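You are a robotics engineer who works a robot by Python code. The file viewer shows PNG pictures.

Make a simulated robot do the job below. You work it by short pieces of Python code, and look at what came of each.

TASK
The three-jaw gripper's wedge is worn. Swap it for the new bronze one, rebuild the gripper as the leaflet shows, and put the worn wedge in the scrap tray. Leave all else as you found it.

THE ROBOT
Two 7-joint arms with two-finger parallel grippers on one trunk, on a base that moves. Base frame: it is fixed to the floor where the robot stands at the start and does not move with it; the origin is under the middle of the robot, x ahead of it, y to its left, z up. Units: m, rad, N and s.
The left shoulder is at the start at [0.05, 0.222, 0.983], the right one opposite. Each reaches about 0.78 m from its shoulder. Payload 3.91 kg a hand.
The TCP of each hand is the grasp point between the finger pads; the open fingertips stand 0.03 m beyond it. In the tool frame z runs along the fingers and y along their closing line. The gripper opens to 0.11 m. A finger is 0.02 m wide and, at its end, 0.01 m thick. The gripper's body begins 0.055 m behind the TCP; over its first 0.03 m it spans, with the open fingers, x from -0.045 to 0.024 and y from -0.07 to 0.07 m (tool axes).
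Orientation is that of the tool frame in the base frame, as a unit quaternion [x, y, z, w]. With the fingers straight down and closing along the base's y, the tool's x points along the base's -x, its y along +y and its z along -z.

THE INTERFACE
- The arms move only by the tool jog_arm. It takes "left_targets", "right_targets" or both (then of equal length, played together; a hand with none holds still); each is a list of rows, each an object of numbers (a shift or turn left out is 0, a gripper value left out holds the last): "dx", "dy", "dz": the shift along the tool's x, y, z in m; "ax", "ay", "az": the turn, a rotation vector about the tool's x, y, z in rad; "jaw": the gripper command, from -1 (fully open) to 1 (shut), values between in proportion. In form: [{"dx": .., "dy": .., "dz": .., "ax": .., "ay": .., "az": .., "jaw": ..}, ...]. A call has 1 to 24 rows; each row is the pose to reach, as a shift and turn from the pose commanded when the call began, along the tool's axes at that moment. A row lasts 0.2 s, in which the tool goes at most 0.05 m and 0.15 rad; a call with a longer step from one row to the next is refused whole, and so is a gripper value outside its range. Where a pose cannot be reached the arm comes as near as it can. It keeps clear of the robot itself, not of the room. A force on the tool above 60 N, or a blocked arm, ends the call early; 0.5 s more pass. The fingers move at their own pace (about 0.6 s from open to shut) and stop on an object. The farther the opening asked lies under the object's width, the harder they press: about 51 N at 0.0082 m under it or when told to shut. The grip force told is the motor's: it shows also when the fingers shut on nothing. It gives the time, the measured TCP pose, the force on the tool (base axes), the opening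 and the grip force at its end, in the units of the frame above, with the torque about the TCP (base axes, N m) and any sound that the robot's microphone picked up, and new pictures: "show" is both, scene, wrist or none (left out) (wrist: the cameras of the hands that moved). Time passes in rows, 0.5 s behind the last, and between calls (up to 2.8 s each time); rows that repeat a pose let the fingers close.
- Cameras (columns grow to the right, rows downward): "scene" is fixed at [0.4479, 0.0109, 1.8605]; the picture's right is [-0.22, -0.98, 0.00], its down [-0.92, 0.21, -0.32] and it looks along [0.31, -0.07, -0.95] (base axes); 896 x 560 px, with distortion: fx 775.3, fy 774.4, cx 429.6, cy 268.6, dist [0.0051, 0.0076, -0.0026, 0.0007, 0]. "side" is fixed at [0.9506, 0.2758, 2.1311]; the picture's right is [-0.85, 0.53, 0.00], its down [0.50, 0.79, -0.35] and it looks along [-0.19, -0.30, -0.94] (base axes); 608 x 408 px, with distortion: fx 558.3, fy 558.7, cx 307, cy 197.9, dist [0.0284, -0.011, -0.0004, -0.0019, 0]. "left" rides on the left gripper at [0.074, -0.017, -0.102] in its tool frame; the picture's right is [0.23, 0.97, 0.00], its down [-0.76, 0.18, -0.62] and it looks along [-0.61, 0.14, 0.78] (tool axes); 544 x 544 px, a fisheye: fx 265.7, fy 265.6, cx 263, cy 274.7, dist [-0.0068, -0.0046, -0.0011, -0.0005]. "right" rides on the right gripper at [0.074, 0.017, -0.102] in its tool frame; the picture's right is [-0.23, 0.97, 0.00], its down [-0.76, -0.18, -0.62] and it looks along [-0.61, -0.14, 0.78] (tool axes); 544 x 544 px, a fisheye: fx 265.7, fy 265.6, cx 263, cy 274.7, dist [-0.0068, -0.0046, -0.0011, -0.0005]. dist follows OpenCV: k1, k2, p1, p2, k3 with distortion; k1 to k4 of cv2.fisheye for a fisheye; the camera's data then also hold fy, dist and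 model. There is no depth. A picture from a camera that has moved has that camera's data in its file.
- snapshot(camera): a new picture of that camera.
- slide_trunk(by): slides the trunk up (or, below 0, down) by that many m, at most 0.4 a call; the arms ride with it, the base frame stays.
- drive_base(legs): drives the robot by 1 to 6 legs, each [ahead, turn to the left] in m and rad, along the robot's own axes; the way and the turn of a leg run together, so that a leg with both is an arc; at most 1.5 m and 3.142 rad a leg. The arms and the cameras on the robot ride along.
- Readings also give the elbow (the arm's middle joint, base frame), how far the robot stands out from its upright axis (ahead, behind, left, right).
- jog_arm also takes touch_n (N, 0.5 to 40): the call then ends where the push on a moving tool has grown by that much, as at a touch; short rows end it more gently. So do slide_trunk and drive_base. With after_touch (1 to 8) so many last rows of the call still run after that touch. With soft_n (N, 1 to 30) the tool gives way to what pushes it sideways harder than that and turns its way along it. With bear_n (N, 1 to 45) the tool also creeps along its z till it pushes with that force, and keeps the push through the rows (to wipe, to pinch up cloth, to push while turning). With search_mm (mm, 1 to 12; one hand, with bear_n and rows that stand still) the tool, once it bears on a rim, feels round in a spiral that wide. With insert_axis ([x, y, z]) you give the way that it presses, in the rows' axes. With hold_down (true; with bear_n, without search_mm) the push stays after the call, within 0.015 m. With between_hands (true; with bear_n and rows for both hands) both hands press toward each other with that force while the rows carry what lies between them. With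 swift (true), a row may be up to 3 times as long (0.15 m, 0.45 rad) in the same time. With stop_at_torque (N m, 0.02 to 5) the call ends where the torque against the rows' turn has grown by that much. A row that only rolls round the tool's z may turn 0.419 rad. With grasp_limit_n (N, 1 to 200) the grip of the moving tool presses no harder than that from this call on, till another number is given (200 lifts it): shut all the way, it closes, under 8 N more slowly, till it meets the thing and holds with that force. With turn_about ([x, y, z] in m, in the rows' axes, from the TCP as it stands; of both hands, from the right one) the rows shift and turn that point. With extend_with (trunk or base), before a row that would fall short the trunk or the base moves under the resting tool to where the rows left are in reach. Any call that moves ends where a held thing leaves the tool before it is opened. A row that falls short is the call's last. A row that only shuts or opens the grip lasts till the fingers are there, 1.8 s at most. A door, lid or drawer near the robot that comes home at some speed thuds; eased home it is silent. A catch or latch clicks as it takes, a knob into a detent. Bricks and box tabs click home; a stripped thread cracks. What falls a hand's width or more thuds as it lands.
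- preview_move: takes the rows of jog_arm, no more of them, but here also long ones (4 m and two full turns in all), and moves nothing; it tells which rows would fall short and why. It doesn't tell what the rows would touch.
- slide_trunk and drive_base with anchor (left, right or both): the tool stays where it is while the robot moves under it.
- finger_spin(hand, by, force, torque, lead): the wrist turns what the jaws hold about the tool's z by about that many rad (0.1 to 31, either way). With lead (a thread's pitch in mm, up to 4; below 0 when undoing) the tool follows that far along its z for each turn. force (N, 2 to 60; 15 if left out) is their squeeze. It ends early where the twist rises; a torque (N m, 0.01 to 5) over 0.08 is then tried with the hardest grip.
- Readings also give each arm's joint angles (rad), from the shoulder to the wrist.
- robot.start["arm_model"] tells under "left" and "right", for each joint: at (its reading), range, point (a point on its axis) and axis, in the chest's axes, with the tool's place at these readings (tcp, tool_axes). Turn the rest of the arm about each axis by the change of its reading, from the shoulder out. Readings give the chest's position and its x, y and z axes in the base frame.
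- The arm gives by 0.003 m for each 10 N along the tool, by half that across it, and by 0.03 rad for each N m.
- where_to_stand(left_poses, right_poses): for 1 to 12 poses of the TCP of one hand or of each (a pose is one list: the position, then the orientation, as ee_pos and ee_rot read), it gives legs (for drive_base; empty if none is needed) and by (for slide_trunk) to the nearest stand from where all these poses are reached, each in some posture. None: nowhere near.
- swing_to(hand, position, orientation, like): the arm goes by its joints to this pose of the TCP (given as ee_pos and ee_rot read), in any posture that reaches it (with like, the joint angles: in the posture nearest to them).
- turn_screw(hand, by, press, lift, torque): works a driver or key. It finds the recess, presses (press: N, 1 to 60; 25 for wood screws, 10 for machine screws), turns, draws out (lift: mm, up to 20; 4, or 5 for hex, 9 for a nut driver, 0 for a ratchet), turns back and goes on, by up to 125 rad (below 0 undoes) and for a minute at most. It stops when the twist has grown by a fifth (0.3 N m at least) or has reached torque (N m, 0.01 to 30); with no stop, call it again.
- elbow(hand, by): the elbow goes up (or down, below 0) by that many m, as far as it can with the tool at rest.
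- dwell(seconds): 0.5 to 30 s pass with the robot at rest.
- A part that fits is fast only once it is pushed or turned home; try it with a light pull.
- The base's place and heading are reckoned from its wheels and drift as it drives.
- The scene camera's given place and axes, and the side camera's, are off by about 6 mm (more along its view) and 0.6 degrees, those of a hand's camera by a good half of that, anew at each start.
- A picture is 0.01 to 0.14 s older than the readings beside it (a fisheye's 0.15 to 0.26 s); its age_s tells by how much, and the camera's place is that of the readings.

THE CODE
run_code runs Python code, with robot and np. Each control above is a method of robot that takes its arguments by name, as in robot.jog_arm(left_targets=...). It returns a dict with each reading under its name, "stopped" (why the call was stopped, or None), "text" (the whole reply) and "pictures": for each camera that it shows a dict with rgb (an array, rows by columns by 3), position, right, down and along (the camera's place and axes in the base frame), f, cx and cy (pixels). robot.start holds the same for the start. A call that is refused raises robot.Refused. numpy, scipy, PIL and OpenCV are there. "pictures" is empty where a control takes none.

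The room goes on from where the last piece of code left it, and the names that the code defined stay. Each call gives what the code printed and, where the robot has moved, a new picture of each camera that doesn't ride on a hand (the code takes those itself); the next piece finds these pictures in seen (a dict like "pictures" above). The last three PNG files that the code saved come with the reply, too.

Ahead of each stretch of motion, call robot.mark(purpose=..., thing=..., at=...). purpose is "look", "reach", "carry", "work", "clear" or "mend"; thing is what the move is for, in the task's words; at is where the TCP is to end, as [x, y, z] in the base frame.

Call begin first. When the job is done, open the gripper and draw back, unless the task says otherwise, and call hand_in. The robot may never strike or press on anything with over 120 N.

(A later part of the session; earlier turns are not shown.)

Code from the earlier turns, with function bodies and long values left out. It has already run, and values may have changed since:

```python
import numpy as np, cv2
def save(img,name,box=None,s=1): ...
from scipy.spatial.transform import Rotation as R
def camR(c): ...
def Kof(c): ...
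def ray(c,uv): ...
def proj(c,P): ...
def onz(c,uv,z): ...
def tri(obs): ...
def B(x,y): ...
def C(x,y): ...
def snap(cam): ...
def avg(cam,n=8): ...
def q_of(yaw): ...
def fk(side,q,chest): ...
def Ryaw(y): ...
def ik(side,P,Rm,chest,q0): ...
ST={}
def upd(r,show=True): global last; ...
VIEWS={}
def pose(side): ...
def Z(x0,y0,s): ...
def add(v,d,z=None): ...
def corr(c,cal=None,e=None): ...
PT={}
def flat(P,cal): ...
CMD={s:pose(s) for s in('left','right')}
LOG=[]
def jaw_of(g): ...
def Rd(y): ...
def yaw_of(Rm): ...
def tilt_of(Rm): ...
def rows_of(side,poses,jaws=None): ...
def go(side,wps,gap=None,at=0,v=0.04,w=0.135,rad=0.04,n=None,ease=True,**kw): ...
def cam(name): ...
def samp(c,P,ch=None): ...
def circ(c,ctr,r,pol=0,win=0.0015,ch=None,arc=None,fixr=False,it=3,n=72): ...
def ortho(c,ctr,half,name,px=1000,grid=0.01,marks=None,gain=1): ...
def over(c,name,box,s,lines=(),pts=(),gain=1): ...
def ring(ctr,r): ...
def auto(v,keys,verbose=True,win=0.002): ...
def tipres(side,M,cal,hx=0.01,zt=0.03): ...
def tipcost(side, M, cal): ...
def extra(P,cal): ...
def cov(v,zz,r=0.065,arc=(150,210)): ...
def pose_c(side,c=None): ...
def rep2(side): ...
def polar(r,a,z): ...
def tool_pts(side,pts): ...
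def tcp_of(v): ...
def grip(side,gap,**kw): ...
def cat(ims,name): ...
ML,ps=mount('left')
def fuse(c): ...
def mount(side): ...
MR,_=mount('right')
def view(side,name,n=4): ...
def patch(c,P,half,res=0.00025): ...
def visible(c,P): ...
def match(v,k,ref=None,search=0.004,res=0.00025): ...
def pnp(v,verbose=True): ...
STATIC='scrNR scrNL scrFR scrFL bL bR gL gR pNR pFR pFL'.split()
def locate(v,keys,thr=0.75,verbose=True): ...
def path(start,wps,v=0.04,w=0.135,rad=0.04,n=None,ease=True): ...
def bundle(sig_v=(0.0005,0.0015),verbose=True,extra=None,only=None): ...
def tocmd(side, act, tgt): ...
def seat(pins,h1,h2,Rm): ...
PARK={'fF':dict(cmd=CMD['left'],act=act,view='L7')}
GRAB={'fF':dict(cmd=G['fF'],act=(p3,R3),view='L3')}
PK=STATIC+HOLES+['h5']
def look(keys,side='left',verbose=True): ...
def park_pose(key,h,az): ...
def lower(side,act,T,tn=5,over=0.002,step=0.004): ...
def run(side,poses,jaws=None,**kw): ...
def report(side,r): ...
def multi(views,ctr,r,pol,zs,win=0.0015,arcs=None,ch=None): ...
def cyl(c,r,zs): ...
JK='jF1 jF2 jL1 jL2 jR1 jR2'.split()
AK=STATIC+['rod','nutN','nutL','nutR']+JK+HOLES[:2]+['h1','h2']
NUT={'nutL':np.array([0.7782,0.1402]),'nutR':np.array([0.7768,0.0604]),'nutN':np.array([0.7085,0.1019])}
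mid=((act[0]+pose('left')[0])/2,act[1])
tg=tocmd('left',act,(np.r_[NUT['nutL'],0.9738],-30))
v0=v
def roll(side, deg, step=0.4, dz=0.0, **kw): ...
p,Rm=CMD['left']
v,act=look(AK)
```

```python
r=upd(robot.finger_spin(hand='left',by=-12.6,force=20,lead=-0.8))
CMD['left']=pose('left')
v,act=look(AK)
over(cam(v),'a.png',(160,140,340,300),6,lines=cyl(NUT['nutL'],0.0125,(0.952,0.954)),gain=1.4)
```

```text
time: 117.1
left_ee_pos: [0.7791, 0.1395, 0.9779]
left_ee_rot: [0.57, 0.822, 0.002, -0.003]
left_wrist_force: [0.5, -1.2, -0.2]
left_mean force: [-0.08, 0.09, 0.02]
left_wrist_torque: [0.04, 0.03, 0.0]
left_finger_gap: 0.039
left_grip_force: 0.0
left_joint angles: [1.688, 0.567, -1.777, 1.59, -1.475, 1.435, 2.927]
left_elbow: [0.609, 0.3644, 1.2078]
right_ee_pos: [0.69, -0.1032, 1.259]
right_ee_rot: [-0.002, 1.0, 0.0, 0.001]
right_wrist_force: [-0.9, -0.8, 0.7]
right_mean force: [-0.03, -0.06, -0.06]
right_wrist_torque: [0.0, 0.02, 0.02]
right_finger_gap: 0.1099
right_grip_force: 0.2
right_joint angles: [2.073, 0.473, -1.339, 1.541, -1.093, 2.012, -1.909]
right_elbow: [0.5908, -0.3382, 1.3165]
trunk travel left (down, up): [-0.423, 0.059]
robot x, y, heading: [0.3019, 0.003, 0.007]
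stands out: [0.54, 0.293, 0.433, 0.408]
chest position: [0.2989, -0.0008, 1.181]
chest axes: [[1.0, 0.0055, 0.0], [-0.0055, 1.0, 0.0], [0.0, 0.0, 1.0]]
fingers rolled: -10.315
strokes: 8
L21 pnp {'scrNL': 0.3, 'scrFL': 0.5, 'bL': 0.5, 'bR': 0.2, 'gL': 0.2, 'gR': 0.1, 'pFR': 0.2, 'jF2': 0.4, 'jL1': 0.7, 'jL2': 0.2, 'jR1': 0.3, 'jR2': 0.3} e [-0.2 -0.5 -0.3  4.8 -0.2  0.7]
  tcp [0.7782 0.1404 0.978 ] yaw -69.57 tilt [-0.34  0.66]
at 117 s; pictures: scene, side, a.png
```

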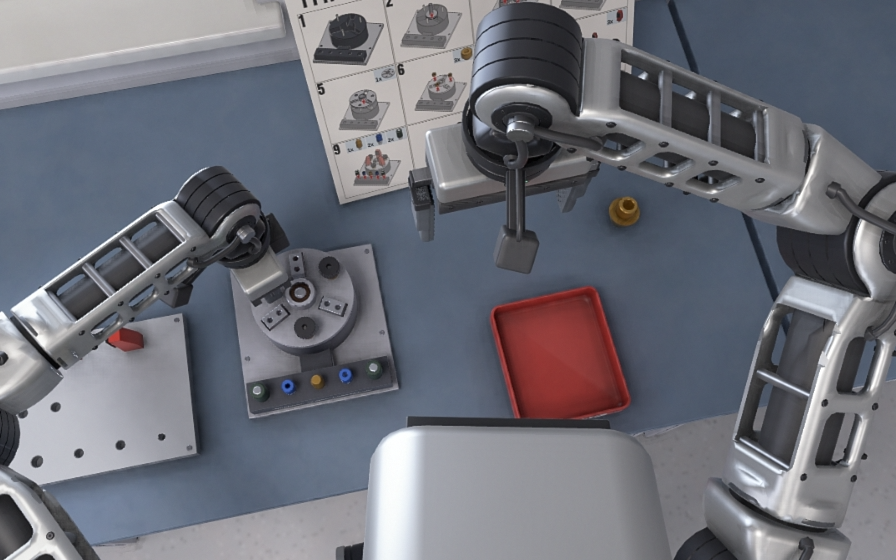

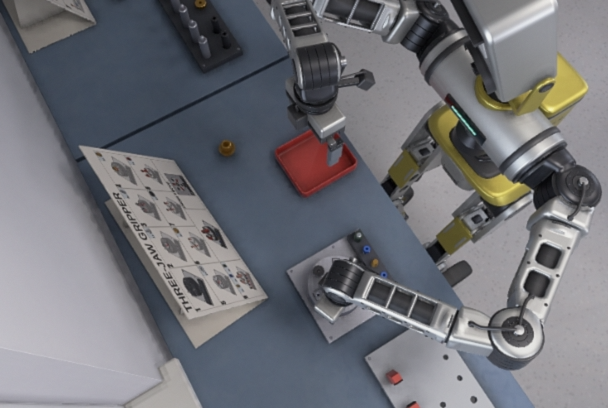

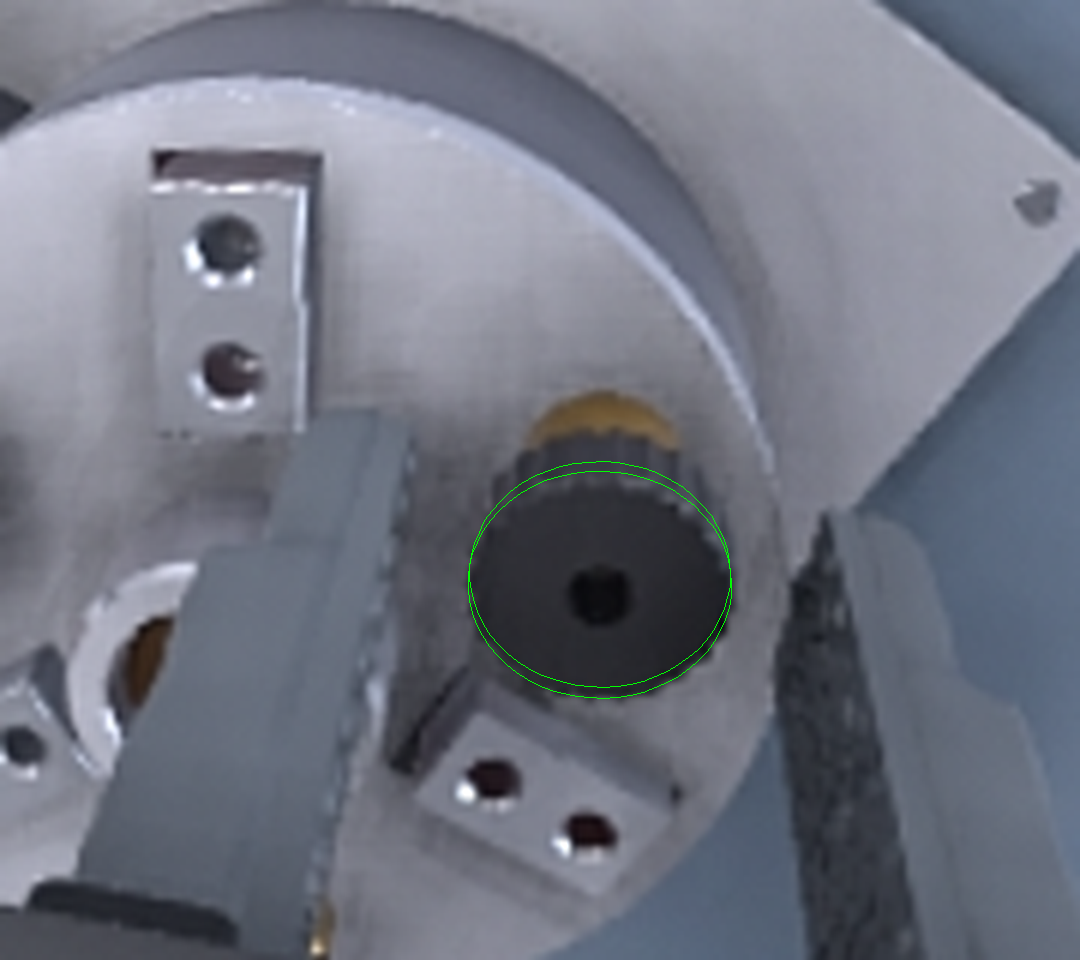

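```python
YAW={'left':290.4}
def Rl(y): return Rd(y)
def roll_poses(p0,p1,y0,y1,step=0.41):
    A=np.radians(abs(y1-y0)); n=max(1,int(np.ceil(A/step+0.9))); w=np.ones(n)
    if n>2: w[0]=0.55; w[-1]=0.55
    s=np.cumsum(w)/w.sum()
    return [(p0+(p1-p0)*x,np.radians(y1-y0)*x) for x in s]
def send(side,seq,**kw):
    # seq: (world position, turn about the world's up axis from the call's start, jaw or None); pure rolls about the tool's z
    p0,R0=CMD[side]; rows=[]
    for p,a,j in seq:
        d=R0.T@(p-p0); row=dict(dx=float(d[0]),dy=float(d[1]),dz=float(d[2]),az=float(-a))
        if j is not None: row['jaw']=float(j)
        rows.append(row)
    r=upd(robot.jog_arm(**{side+'_targets':rows},**kw),False)
    a=seq[-1][1]; p=seq[-1][0]
    if r['stopped']:
        am=-R.from_matrix(R0.T@pose(side)[1]).as_euler('zyx')[0]
        import re; m=re.search(r'row (\d+)',r['stopped']); i=min(int(m.group(1))-1,len(seq)-1) if m else len(seq)-1
        a=am+2*np.pi*np.round((seq[i][1]-am)/(2*np.pi)); p=seq[i][0]
    CMD[side]=(p,R0@R.from_rotvec([0,0,-a]).as_matrix()); YAW[side]+=np.degrees(a)
    report(side,r); LOG.append((side,CMD[side],pose(side),r['stopped'],ST['chest position'])); return r
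p,Rm=CMD['left']
tg=tocmd('left',act,(np.r_[NUT['nutL'],0.9757],YAW['left']-8))
run('left',[tg],[jaw_of(0.031)]); YAW['left']-=8
p=CMD['left'][0]
send('left',[(q,a,None) for q,a in roll_poses(p,p,YAW['left'],-38)])
print(ST['left_joint angles'])
v,act=look(AK)
over(cam(v),'a.png',(160,140,340,300),6,lines=cyl(NUT['nutL'],0.0125,(0.954,)),gain=1.4)
```

```text
t=117.9 pos=[0.7786 0.1396 0.9745] yaw=-77.66 tilt=[-0.14 -0.18] err_mm=[-0.7  0.4 -1.1] F=[0.5, -0.2, 0.1] T=[-0.02, 0.03, 0.0] gap=0.031 grip=0.1
t=121.5 pos=[0.7781 0.1392 0.976 ] yaw=-38.43 tilt=[ 0.1 -0.4] err_mm=[-1.2  0.   0.4] F=[-0.6, -0.6, -0.5] T=[0.01, -0.05, 0.0] gap=0.031 grip=0.1
[1.597, 0.585, -1.67, 1.593, -1.55, 1.478, -2.81]
L22 pnp {'scrNR': 0.8, 'scrNL': 0.2, 'scrFL': 0.5, 'bL': 0.6, 'bR': 0.3, 'gL': 0.2, 'gR': 0.1, 'pFR': 0.2, 'rod': 0.6, 'jL1': 0.8, 'jL2': 0.4, 'jR1': 0.3, 'jR2': 0.1} e [ 0.1  0.1 -0.3  1.4  6.7 -4.5]
  tcp [0.7786 0.1404 0.9758] yaw -37.94 tilt [ 0.08 -0.15]
at 121 s; pictures: scene, side, a.png
```

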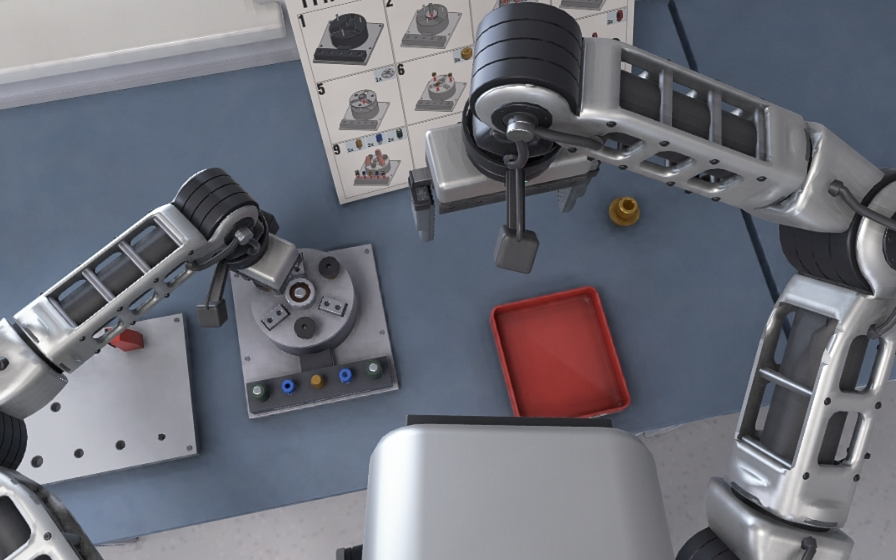

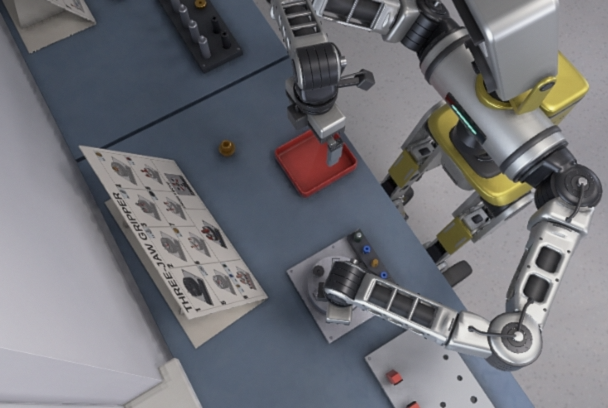

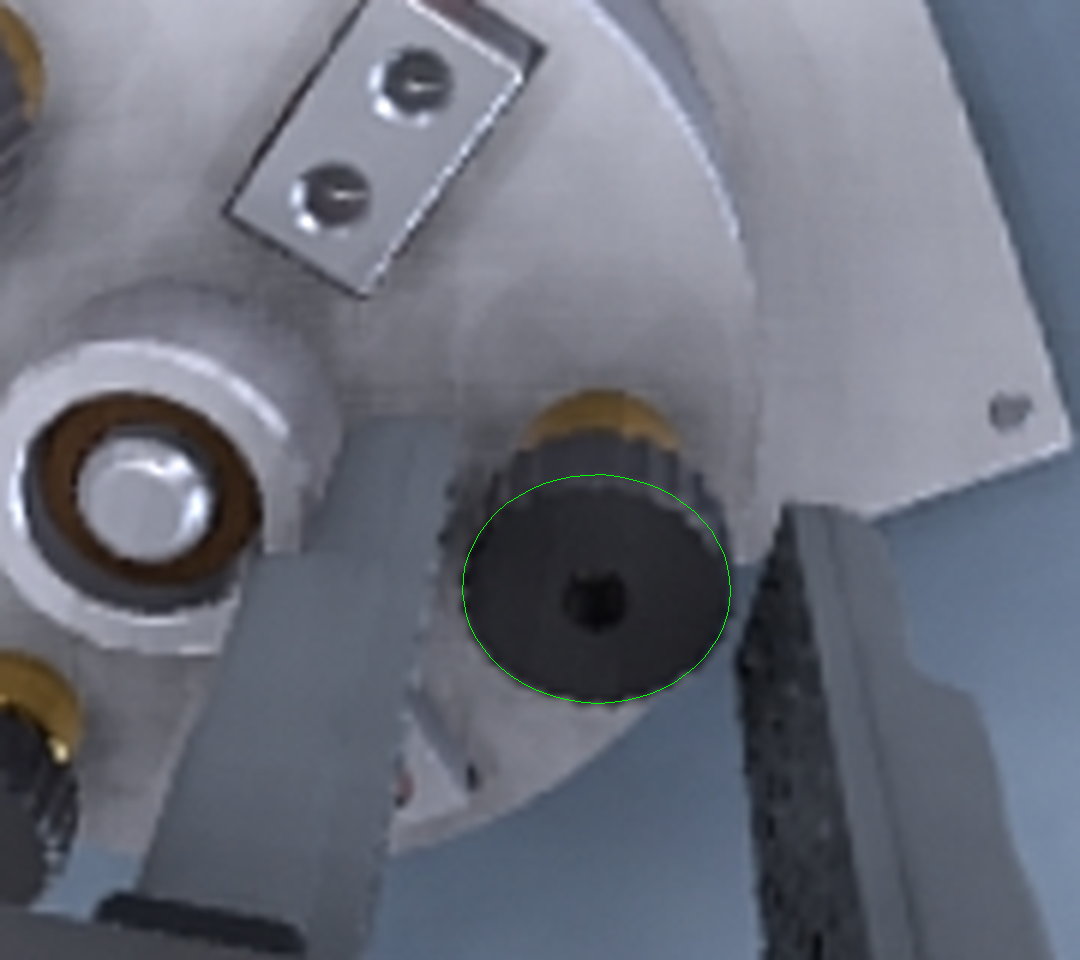

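```python
def unscrew_stroke(y1=285,rise=0.0033):
    p=CMD['left'][0]
    seq=[(p,0.0,1.0)]+[(q,a,None) for q,a in roll_poses(p,p+[0,0,rise],YAW['left'],y1)]
    return send('left',seq)
z0=act[0][2]
try:
    unscrew_stroke()
except robot.Refused as e: print('refused',e)
v,act=look(AK); print('rise',act[0][2]-z0,ST['left_joint angles'])
over(cam(v),'a.png',(160,140,340,300),6,lines=cyl(NUT['nutL'],0.0125,(0.955,)),gain=1.4)
```

```text
t=125.3 pos=[0.7785 0.1392 0.9755] yaw=-75.05 tilt=[-0.07 -0.09] err_mm=[-0.8  0.  -3.4] F=[-0.4, -2.8, -6.3] T=[0.02, -0.01, -0.01] gap=0.0245 grip=51.2
L23 pnp {'scrFL': 0.7, 'jF2': 1.6, 'jL1': 0.3, 'jL2': 1.2} e [-0.4 -1.4  0.1 -0.3 -2.9 31. ]
  tcp [0.7776 0.1394 0.9753] yaw -76.47 tilt [0.81 0.35]
rise -0.00043519041621475907 [1.691, 0.574, -1.778, 1.597, -1.47, 1.426, 2.833]
at 125 s; pictures: scene, side, a.png
```

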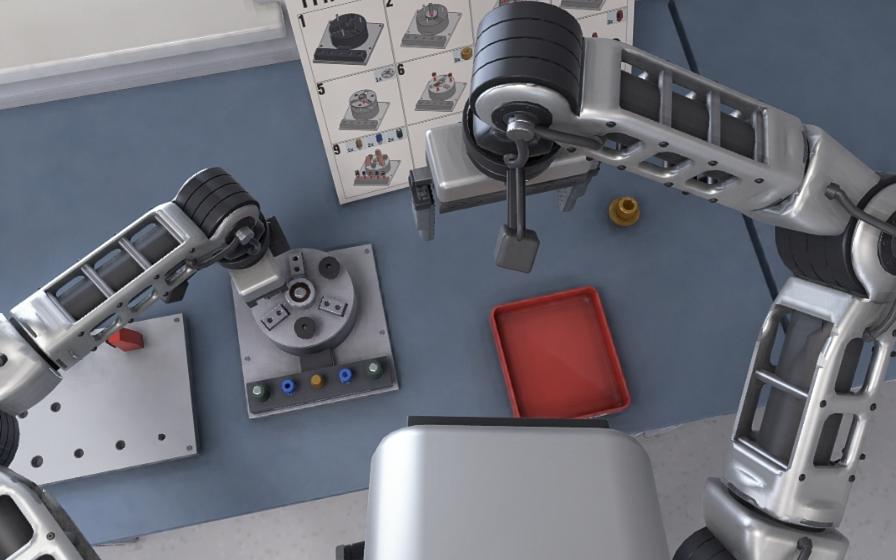

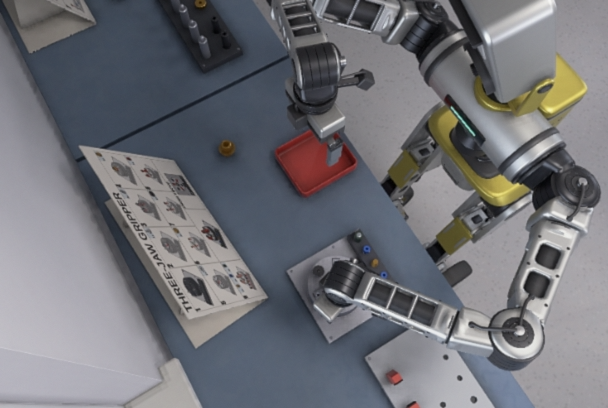

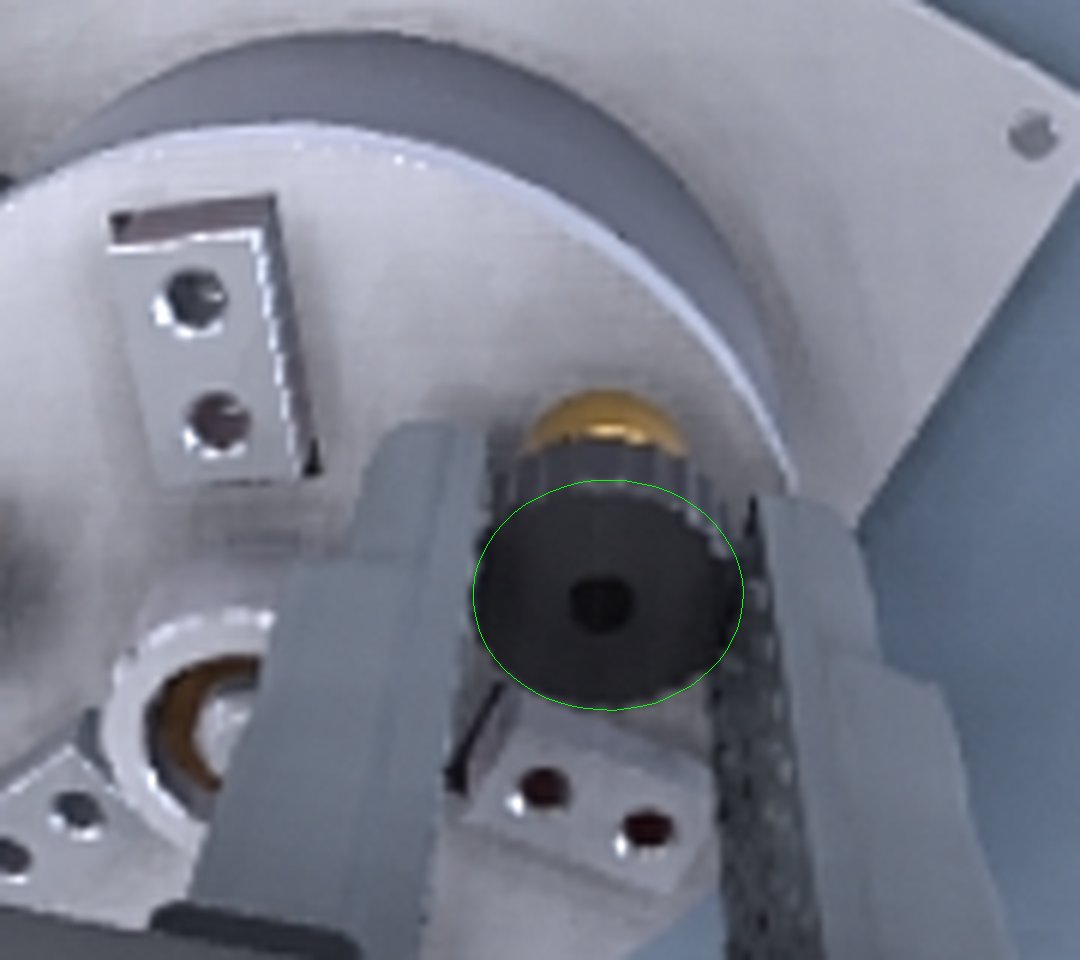

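```python
def roll_poses(p0,p1,y0,y1,step=0.41):
    A=np.radians(abs(y1-y0)); n=max(0,int(np.ceil(A/step-1.25)))
    w=np.array([0.6]+[1.0]*n+[0.55,0.1]); s=np.cumsum(w)/w.sum()
    return [(p0+(p1-p0)*x,np.radians(y1-y0)*x) for x in s]
def wind_back(p1,y1,gap=0.031):
    p=CMD['left'][0]
    return send('left',[(p,0.0,jaw_of(gap))]+[(q,a,None) for q,a in roll_poses(p,np.array(p1),YAW['left'],y1)])
def held(): 
    return ST['left_wrist_force'][2]<-3 and (pose('left')[0][2]-CMD['left'][0][2])<-0.0012
TURN={'nutL':1064}
pg=CMD['left'][0]-[0,0,0.0033]
for i in range(2):
    pg=pg+[0,0,0.0008]
    wind_back(pg,-38)
    unscrew_stroke(rise=0.0038); TURN['nutL']+=323
    print('turns',TURN['nutL']/360,'held',held())
    if not held(): break
v,act=look(AK)
over(cam(v),'a.png',(160,140,340,300),6,lines=cyl(NUT['nutL'],0.0125,(0.956,)),gain=1.4)
```

```text
t=129.7 pos=[0.7775 0.1388 0.9773] yaw=-38.43 tilt=[-0.08 -0.22] err_mm=[-1.8 -0.4  0.9] F=[-0.1, 0.1, -0.7] T=[0.0, -0.03, 0.01] gap=0.0304 grip=0.0
t=133.6 pos=[0.778  0.1393 0.9778] yaw=-74.89 tilt=[0. 0.] err_mm=[-1.3  0.1 -2.4] F=[-1.3, -0.1, -2.9] T=[-0.05, 0.01, -0.03] gap=0.0244 grip=50.7
turns 3.852777777777778 held False
L24 pnp {'scrNL': 1.1, 'scrFL': 0.6, 'pFR': 0.7, 'jF2': 0.8, 'jL1': 0.4, 'jL2': 0.4, 'jR1': 0.8} e [ 0.2 -0.6 -0.5  1.6 -4.2 23.5]
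  tcp [0.7776 0.1402 0.9771] yaw -76.09 tilt [0.6  0.42]
at 134 s; pictures: scene, side, a.png
```

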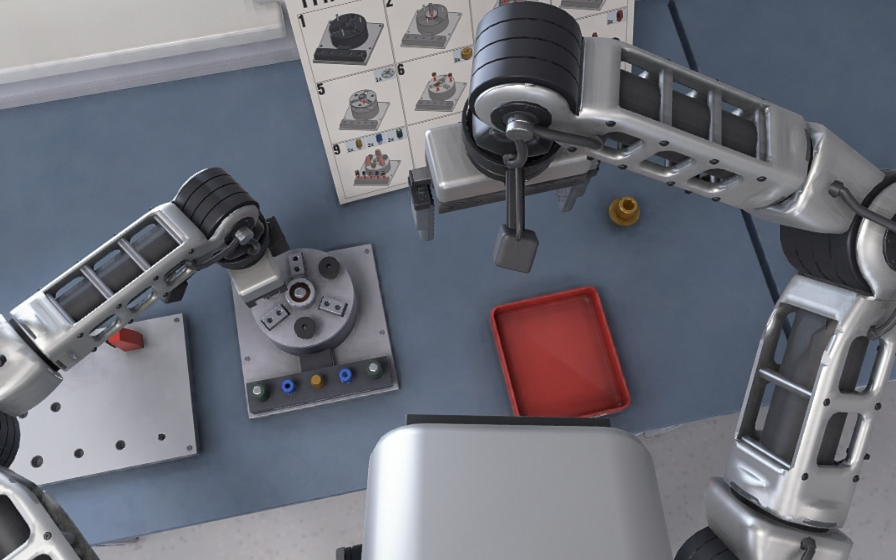

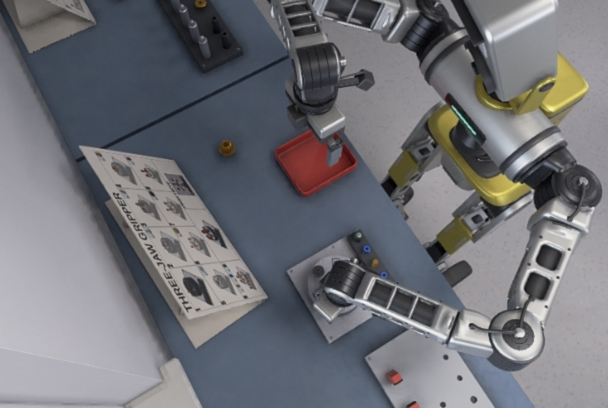

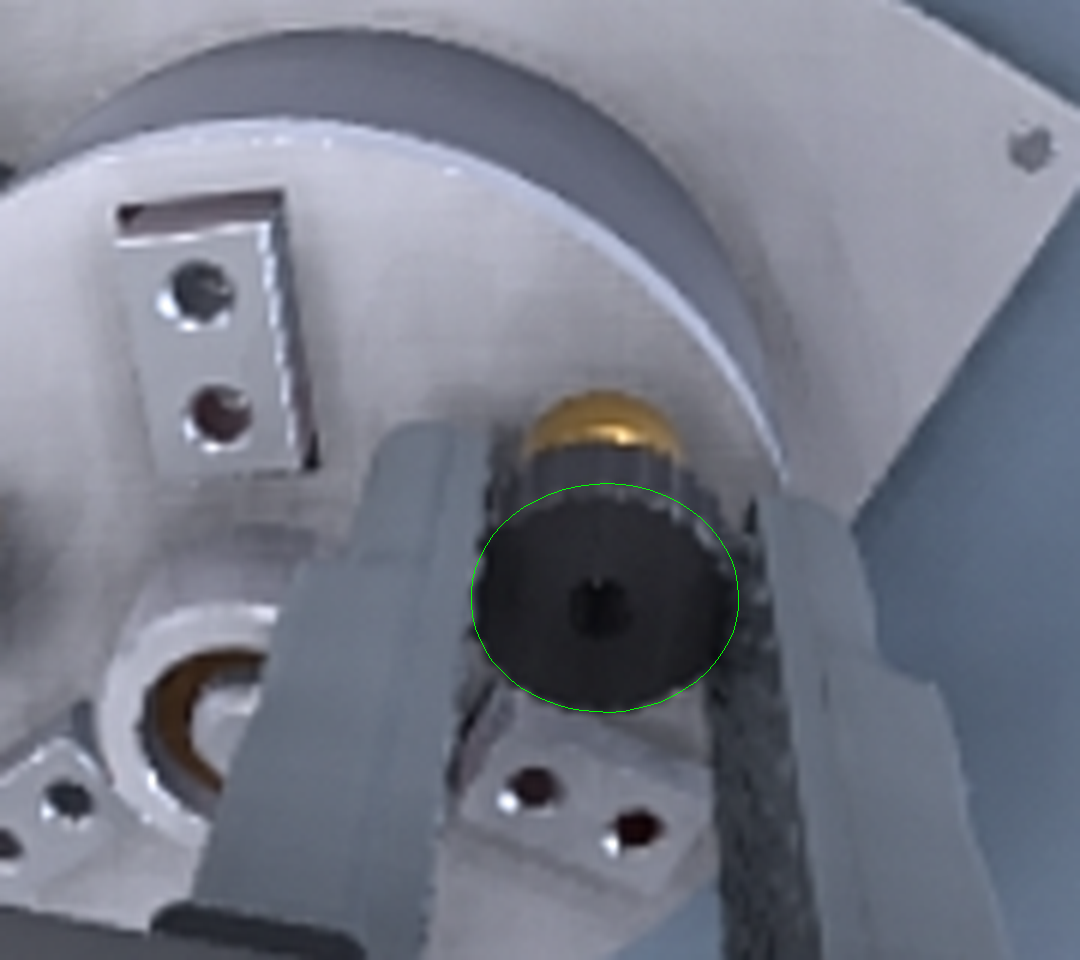

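```python
def held(): 
    return ST['left_wrist_force'][2]<-2.2 and (pose('left')[0][2]-CMD['left'][0][2])<-0.0012
for i in range(3):
    pg=pg+[0,0,0.0008]
    wind_back(pg,-38)
    unscrew_stroke(rise=0.005); TURN['nutL']+=323
    print('turns',TURN['nutL']/360,'held',held())
    if not held(): break
v,act=look(AK)
over(cam(v),'a.png',(160,140,340,300),6,lines=cyl(NUT['nutL'],0.0125,(0.958,)),gain=1.4)
```

```text
t=137.6 pos=[0.7772 0.1398 0.9757] yaw=-38.07 tilt=[-0.18 -0.18] err_mm=[-2.1  0.6 -1.5] F=[-0.3, 0.2, 0.7] T=[-0.01, 0.0, -0.02] gap=0.0312 grip=0.0
t=141.6 pos=[0.7783 0.1395 0.983 ] yaw=-75.05 tilt=[ 0.27 -0.21] err_mm=[-1.   0.3  0.8] F=[1.0, -0.6, 0.1] T=[0.01, 0.01, -0.01] gap=0.0241 grip=51.4
turns 4.75 held False
L25 pnp {'scrNL': 0.3, 'scrFL': 0.3, 'bL': 0.6, 'bR': 0.2, 'gL': 0.2, 'gR': 0.1, 'pFR': 0.3, 'jF2': 0.5, 'jL1': 0.8, 'jL2': 0.5, 'jR1': 0.2, 'jR2': 0.1} e [ 0.5 -1.1 -0.2  3.2 -2.4  6.1]
  tcp [0.7783 0.1403 0.9828] yaw -75.39 tilt [0.3  0.04]
at 142 s; pictures: scene, side, a.png
```

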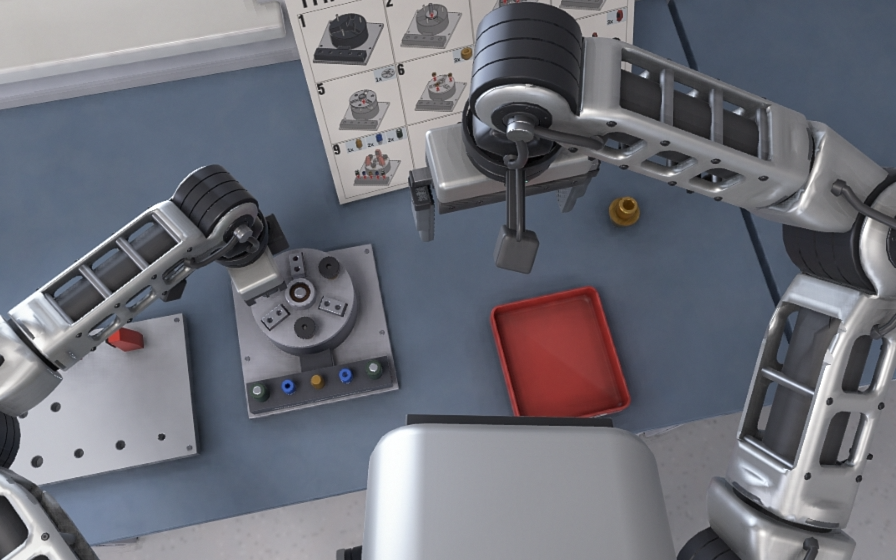

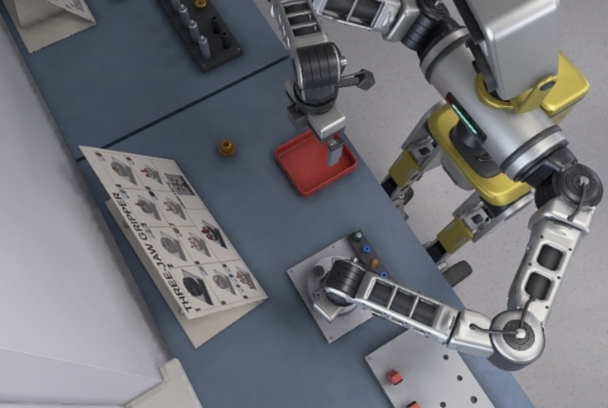

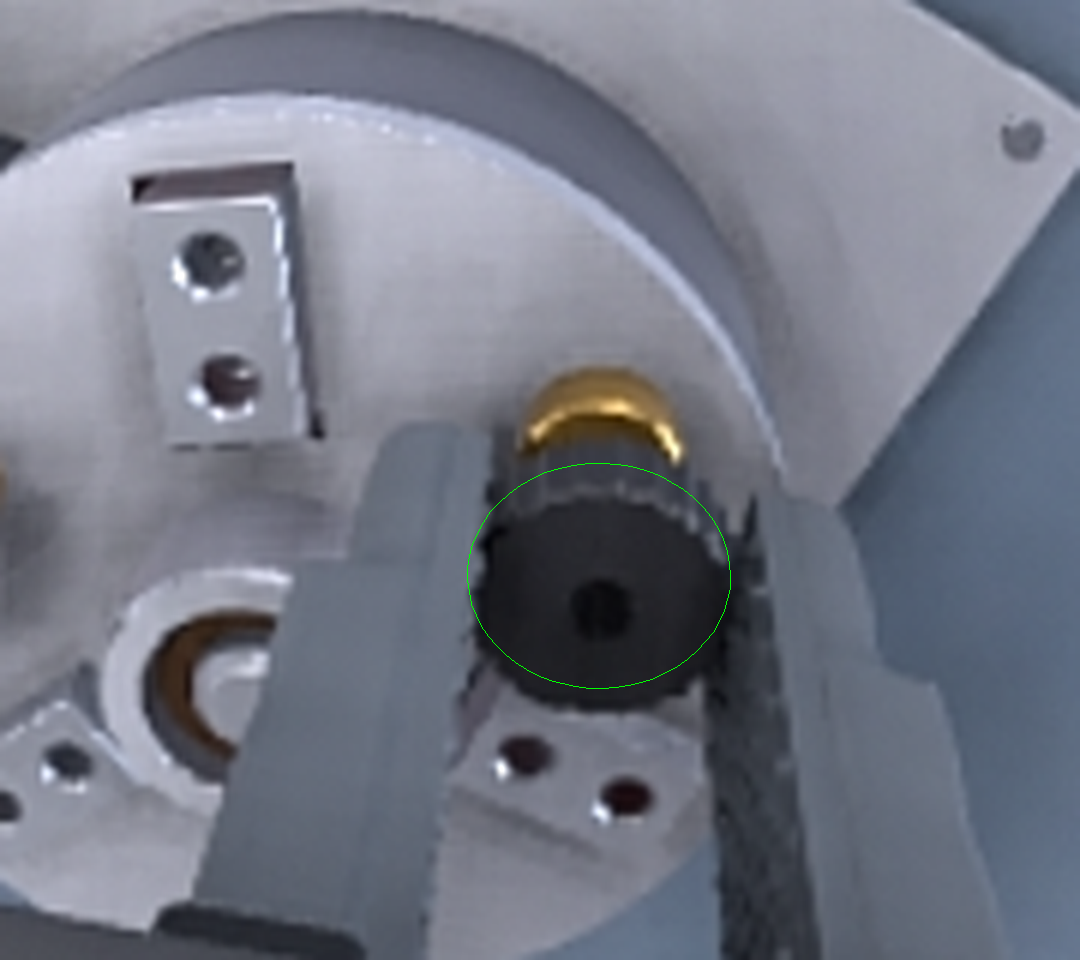

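```python
def tcam(v):
    c=dict(corr(ML if VIEWS[v]['side']=='left' else MR)); c['rgb']=VIEWS[v]['rgb']; return c
def hole_in_tool(v,z,r=0.003,pol=1,x0=(0,0),**kw):
    return circ(tcam(v),[x0[0],x0[1],z],r,pol,**kw)
print(hole_in_tool(v,0.0195,win=0.002), hole_in_tool('L20',0.0213,win=0.002))
def gy(side,wps,**kw):
    # waypoints with unwrapped yaw in degrees; long turns are split so that they go the intended way round
    out=[]; p0=CMD[side][0]; y0=YAW[side]
    for p,y in wps:
        assert abs(y-y0)<175,(y,y0); out.append((np.array(p,float),y)); y0=y
    r=go(side,out,**kw); YAW[side]=y0; return r
NP={'nutL':np.array([0.706,0.385]),'nutN':np.array([0.705,0.345]),'nutR':np.array([0.704,0.305])}
ZP=0.8752
p,Rm=CMD['left']; t=np.r_[NP['nutL'],ZP+0.030]
robot.mark(purpose='carry',thing='left thumb nut, to the parts plate',at=t.tolist())
wps=[(p+[0,0,0.035],280),((p+t)/2*[1,1,0]+[0,0,1.01],185),(t+[0,0,0.06],95),(t+[0,0,0.010],90)]
try: gy('left',wps,v=0.04,w=0.3,rad=[0.02,0.06,0.03])
except robot.Refused as e: print('refused',e)
```

```text
(array([-0.0002,  0.    ,  0.0195]), np.float64(0.003123887263612083), np.float64(0.18034741208442515)) (array([-0.001 ,  0.0003,  0.0213]), np.float64(0.0030203431816689667), np.float64(0.10851652920449958))
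refused row 2 steps farther than a row can; nothing moved
at 142 s; pictures: scene, side
```

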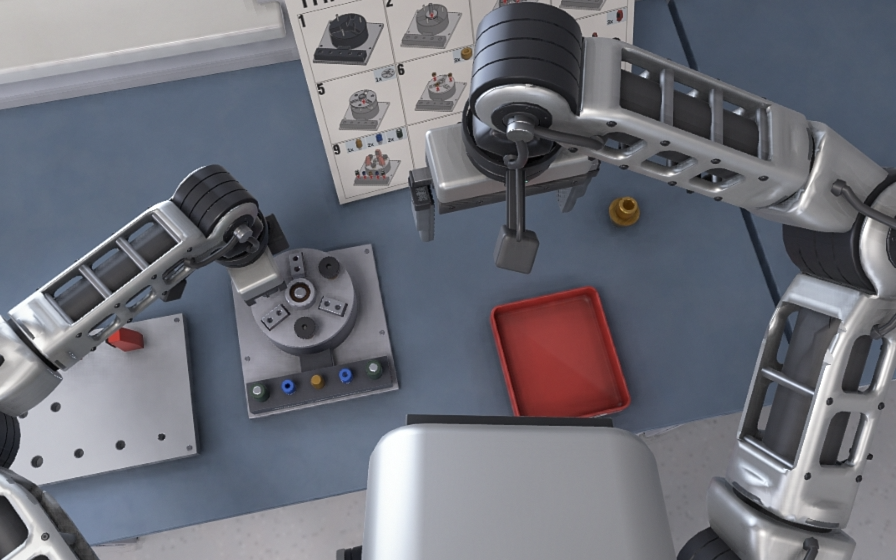

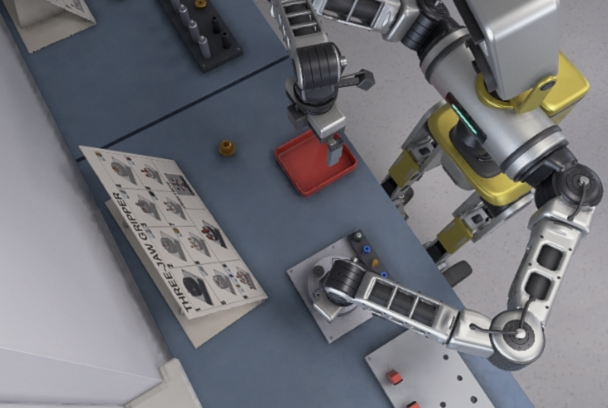

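```python
YK=135
def carry_out(t,yk=YK,up=0.010,lift=0.035):
    p=CMD['left'][0]; y0=YAW['left']; f=lambda s:y0+(yk-y0)*s
    zt=p[2]+lift
    wps=[(p+[0,0,lift],f(0.1)),(np.r_[(p[:2]+t[:2])/2,zt],f(0.5)),(t+[0,0,0.07],f(0.88)),(t+[0,0,up],yk)]
    return gy('left',wps,v=0.04,w=0.147,rad=[0.02,0.06,0.03])
carry_out(t)
def set_down(side='left',dist=0.016,tn=3):
    p,Rm=CMD[side]
    return run(side,[(p-[0,0,d],Rm) for d in np.arange(0.004,dist+1e-6,0.002)],touch_n=tn)
set_down()
v,act=look([k for k in PK if k not in('a1','a2','b1','b2','c1','c2')])
over(cam(v),'a.png',(60,0,544,330),3,pts=list(PT.values()))
```

```text
t=146.3 pos=[0.7051 0.3878 0.9168] yaw=134.97 tilt=[-0.06  0.15] err_mm=[-0.9  2.8  1.6] F=[0.9, 0.6, -1.0] T=[0.0, 0.0, 0.0] gap=0.0241 grip=50.7
t=147.6 pos=[0.7053 0.3869 0.9108] yaw=134.97 tilt=[-0.06  0.15] err_mm=[-0.7  1.9  0. ] F=[0.5, 0.5, -0.8] T=[0.02, -0.01, -0.03] gap=0.0241 grip=50.8
   > stopped in row 4 (left hand): the force on the tool changed by as much as was asked; the commanded pose now lies on the row's line, as far along as the tool got
L26 pnp {'pNR': 0.5, 'pFR': 0.3, 'pFL': 0.3, 'h1': 0.3, 'h2': 0.4} e [-0.3 -0.2  0.1 -0.7 -0.  -0. ]
  tcp [0.7061 0.387  0.9108] yaw 134.97 tilt [-0.13  0.17]
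at 148 s; pictures: scene, side, a.png
```

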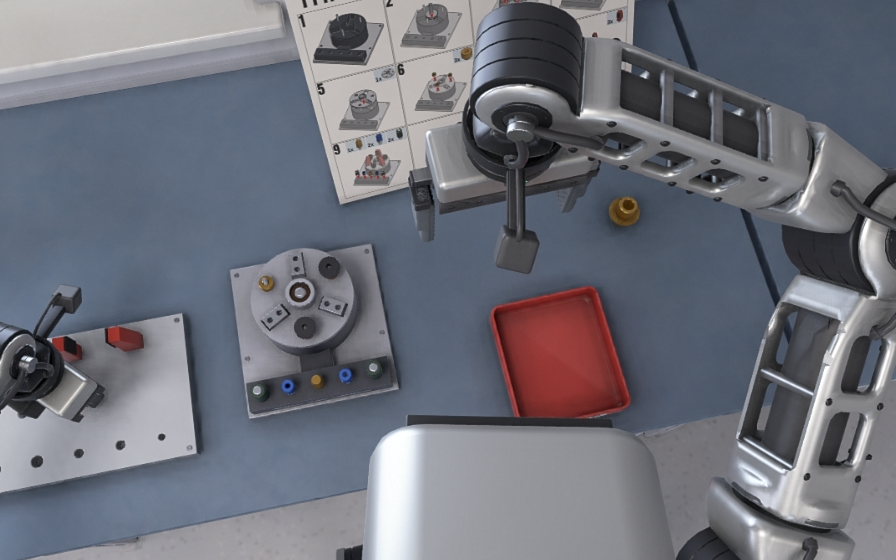

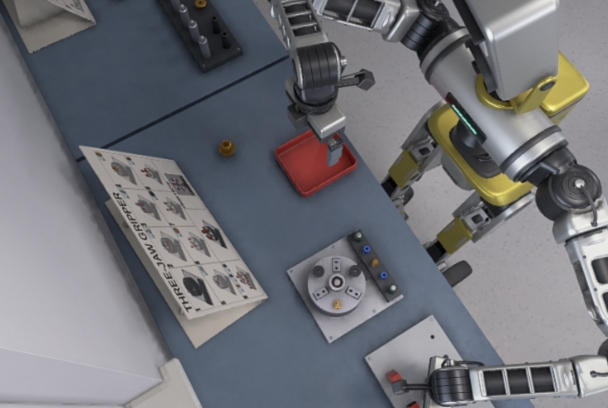

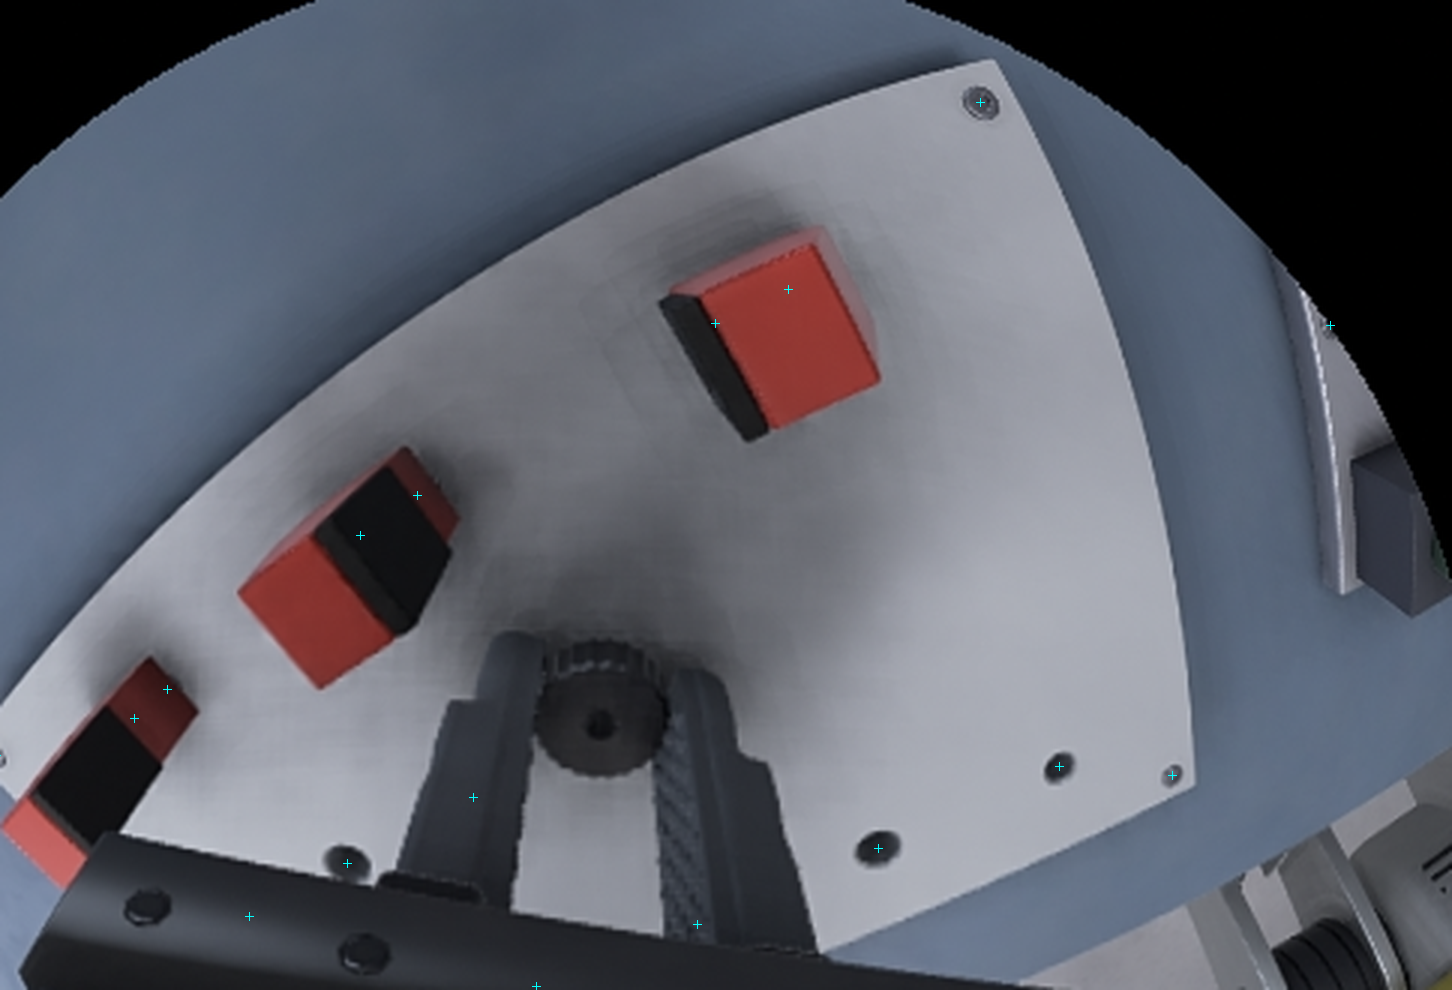

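```python
VIEWS['S3']=dict(avg('scene',6),side='scene'); VIEWS['D3']=dict(avg('side',6),side='side'); view('right','R3',6); locate('R3',STATIC+['rod','nutN','nutR']+JK+['h1','h2','h3'])
def around(v,P,half,s,lines=(),pts=(),gain=1.2):
    c=cam(v); u=proj(c,P); b=(int(u[0]-half),int(u[1]-half),int(u[0]-half)+2*half,int(u[1]-half)+2*half)
    return over(c,None,b,s,lines=lines,pts=pts,gain=gain)
P=np.r_[NUT['nutL'],0.936]; pp=[np.r_[NUT['nutL'],zz] for zz in(0.928,0.936,0.942,0.948)]
cat([around('S3',P,16,16,pts=pp),around('R3',P,12,21,pts=pp),around('L25',P,32,8,pts=pp,lines=cyl(NUT['nutL'],0.0085,(0.928,0.936,0.942)))],'a.png')
P=np.r_[act[0][:2],0.885]; pp=[np.r_[act[0][:2],zz] for zz in(0.875,0.881,0.891)]
cat([around('R3',P,16,20,pts=pp),around('S3',P,32,10,pts=pp)],'b.png')
```

```text
R3 pnp {'scrNR': 0.2, 'scrNL': 0.3, 'scrFR': 0.3, 'scrFL': 0.2, 'bL': 0.2, 'bR': 0.2, 'gL': 0.1, 'gR': 0.1, 'pNR': 0.4, 'pFR': 0.2, 'rod': 0.1, 'nutN': 0.2, 'nutR': 0.5, 'jF1': 0.1, 'jF2': 0.1, 'jL1': 0.1, 'jL2': 0.1, 'jR1': 0.1, 'jR2': 0.0} e [ 0.2  0.1  0.3 -0.7 -0.1 -1.1]
  tcp [ 0.6907 -0.102   1.2585] yaw 0.31 tilt [0.1 0. ]
at 148 s; pictures: a.png, b.png
```

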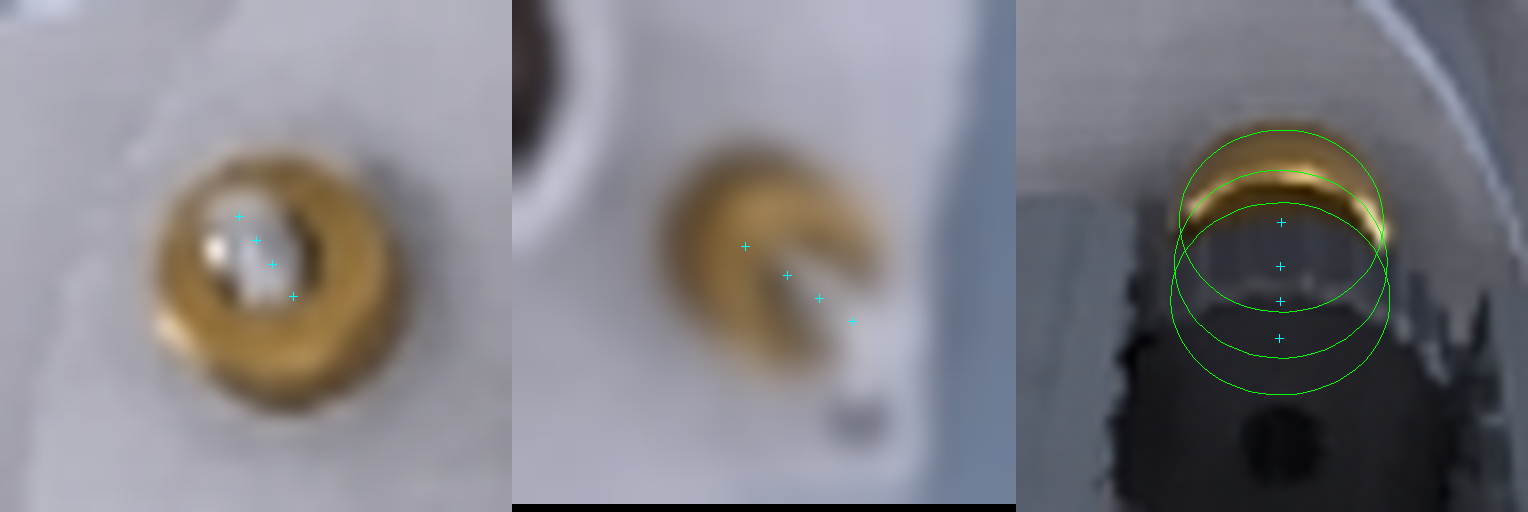

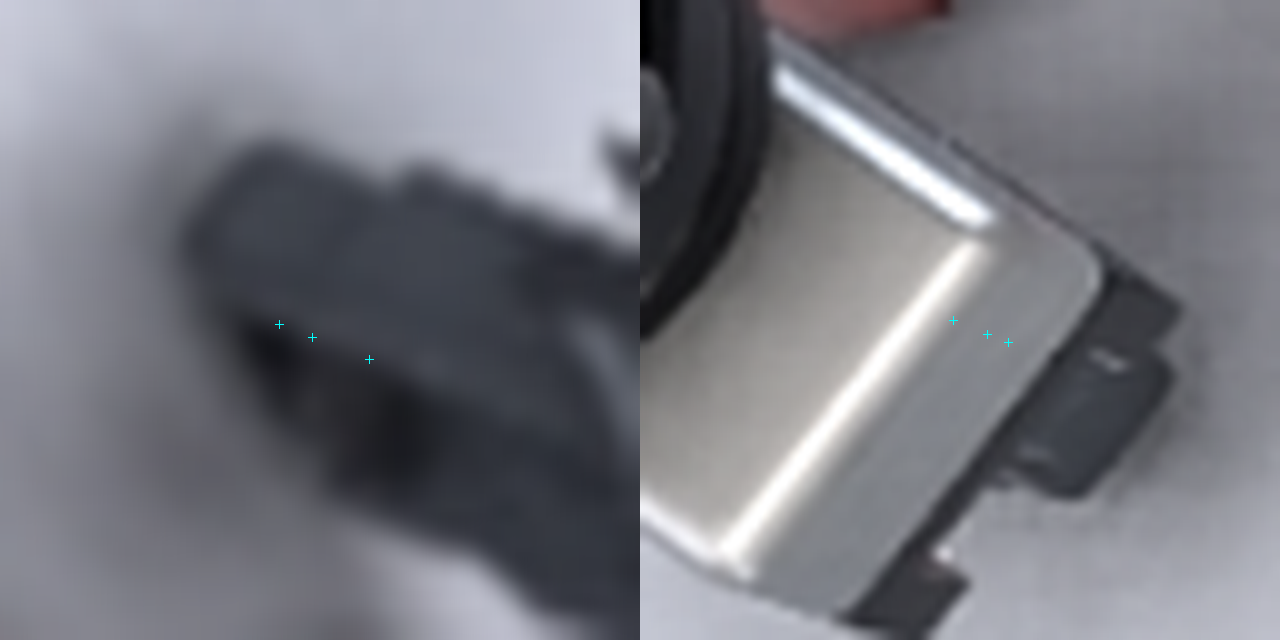

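```python
PARK['nutL']=dict(cmd=CMD['left'],act=act,view=v)
def back_in(g,y1,hover=0.022,lift=0.065,gap=None,zt=1.01):
    p=CMD['left'][0]; y0=YAW['left']; f=lambda s:y0+(y1-y0)*s
    wps=[(p+[0,0,0.02],f(0.02)),(p+[0,0,lift]+np.r_[(g-p)[:2]*0.1,0],f(0.2)),(np.r_[p[:2]+(g-p)[:2]*0.55,zt],f(0.58)),(np.r_[g[:2],max(zt,g[2]+hover+0.02)],f(0.93)),(g+[0,0,hover],y1)]
    return gy('left',wps,v=0.04,w=0.147,rad=[0.01,0.03,0.06,0.02],gap=gap,at=4)
robot.mark(purpose='clear',thing='left thumb nut',at=(CMD['left'][0]+[0,0,0.05]).tolist())
grip('left',0.033)
g=np.r_[NUT['nutN'],0.973]
robot.mark(purpose='reach',thing='near thumb nut',at=g.tolist())
back_in(g,-25)
AK=STATIC+['rod']+JK+['h1','h2']
v,act=look(AK); print(ST['left_joint angles'])
print(circ(cam(v),np.r_[NUT['nutN'],0.952],0.003,1,win=0.0015))
over(cam(v),'a.png',(60,0,500,330),3.3,pts=list(PT.values()),lines=cyl(NUT['nutN'],0.0125,(0.952,)))
```

```text
t=148.2 pos=[0.7056 0.387  0.9104] yaw=134.97 tilt=[-0.06  0.15] err_mm=[-0.4  2.  -0.4] F=[-0.5, 1.0, -0.8] T=[0.02, -0.01, 0.0] gap=0.0331 grip=0.0
t=152.9 pos=[0.7084 0.1022 0.9943] yaw=-25.29 tilt=[-0.17  0.27] err_mm=[-0.1  0.3 -0.7] F=[-0.7, 0.8, 0.5] T=[0.01, -0.02, -0.03] gap=0.0331 grip=0.1
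L27 pnp {'scrNR': 0.5, 'scrNL': 0.2, 'scrFL': 0.5, 'bL': 0.5, 'bR': 0.1, 'gL': 0.1, 'gR': 0.4, 'pNR': 0.3, 'pFR': 0.2, 'rod': 0.5, 'jL2': 0.3, 'h1': 0.1} e [ 0.2  0.1 -0.7  0.6  3.7 -3.8]
  tcp [0.7083 0.103  0.9947] yaw -24.95 tilt [-0.27  0.38]
[1.585, 0.585, -1.599, 1.869, -1.564, 1.555, -2.304]
(array([0.7098, 0.1014, 0.952 ]), np.float64(0.002721080257537902), np.float64(0.12833628769680588))
at 153 s; pictures: scene, side, a.png
```

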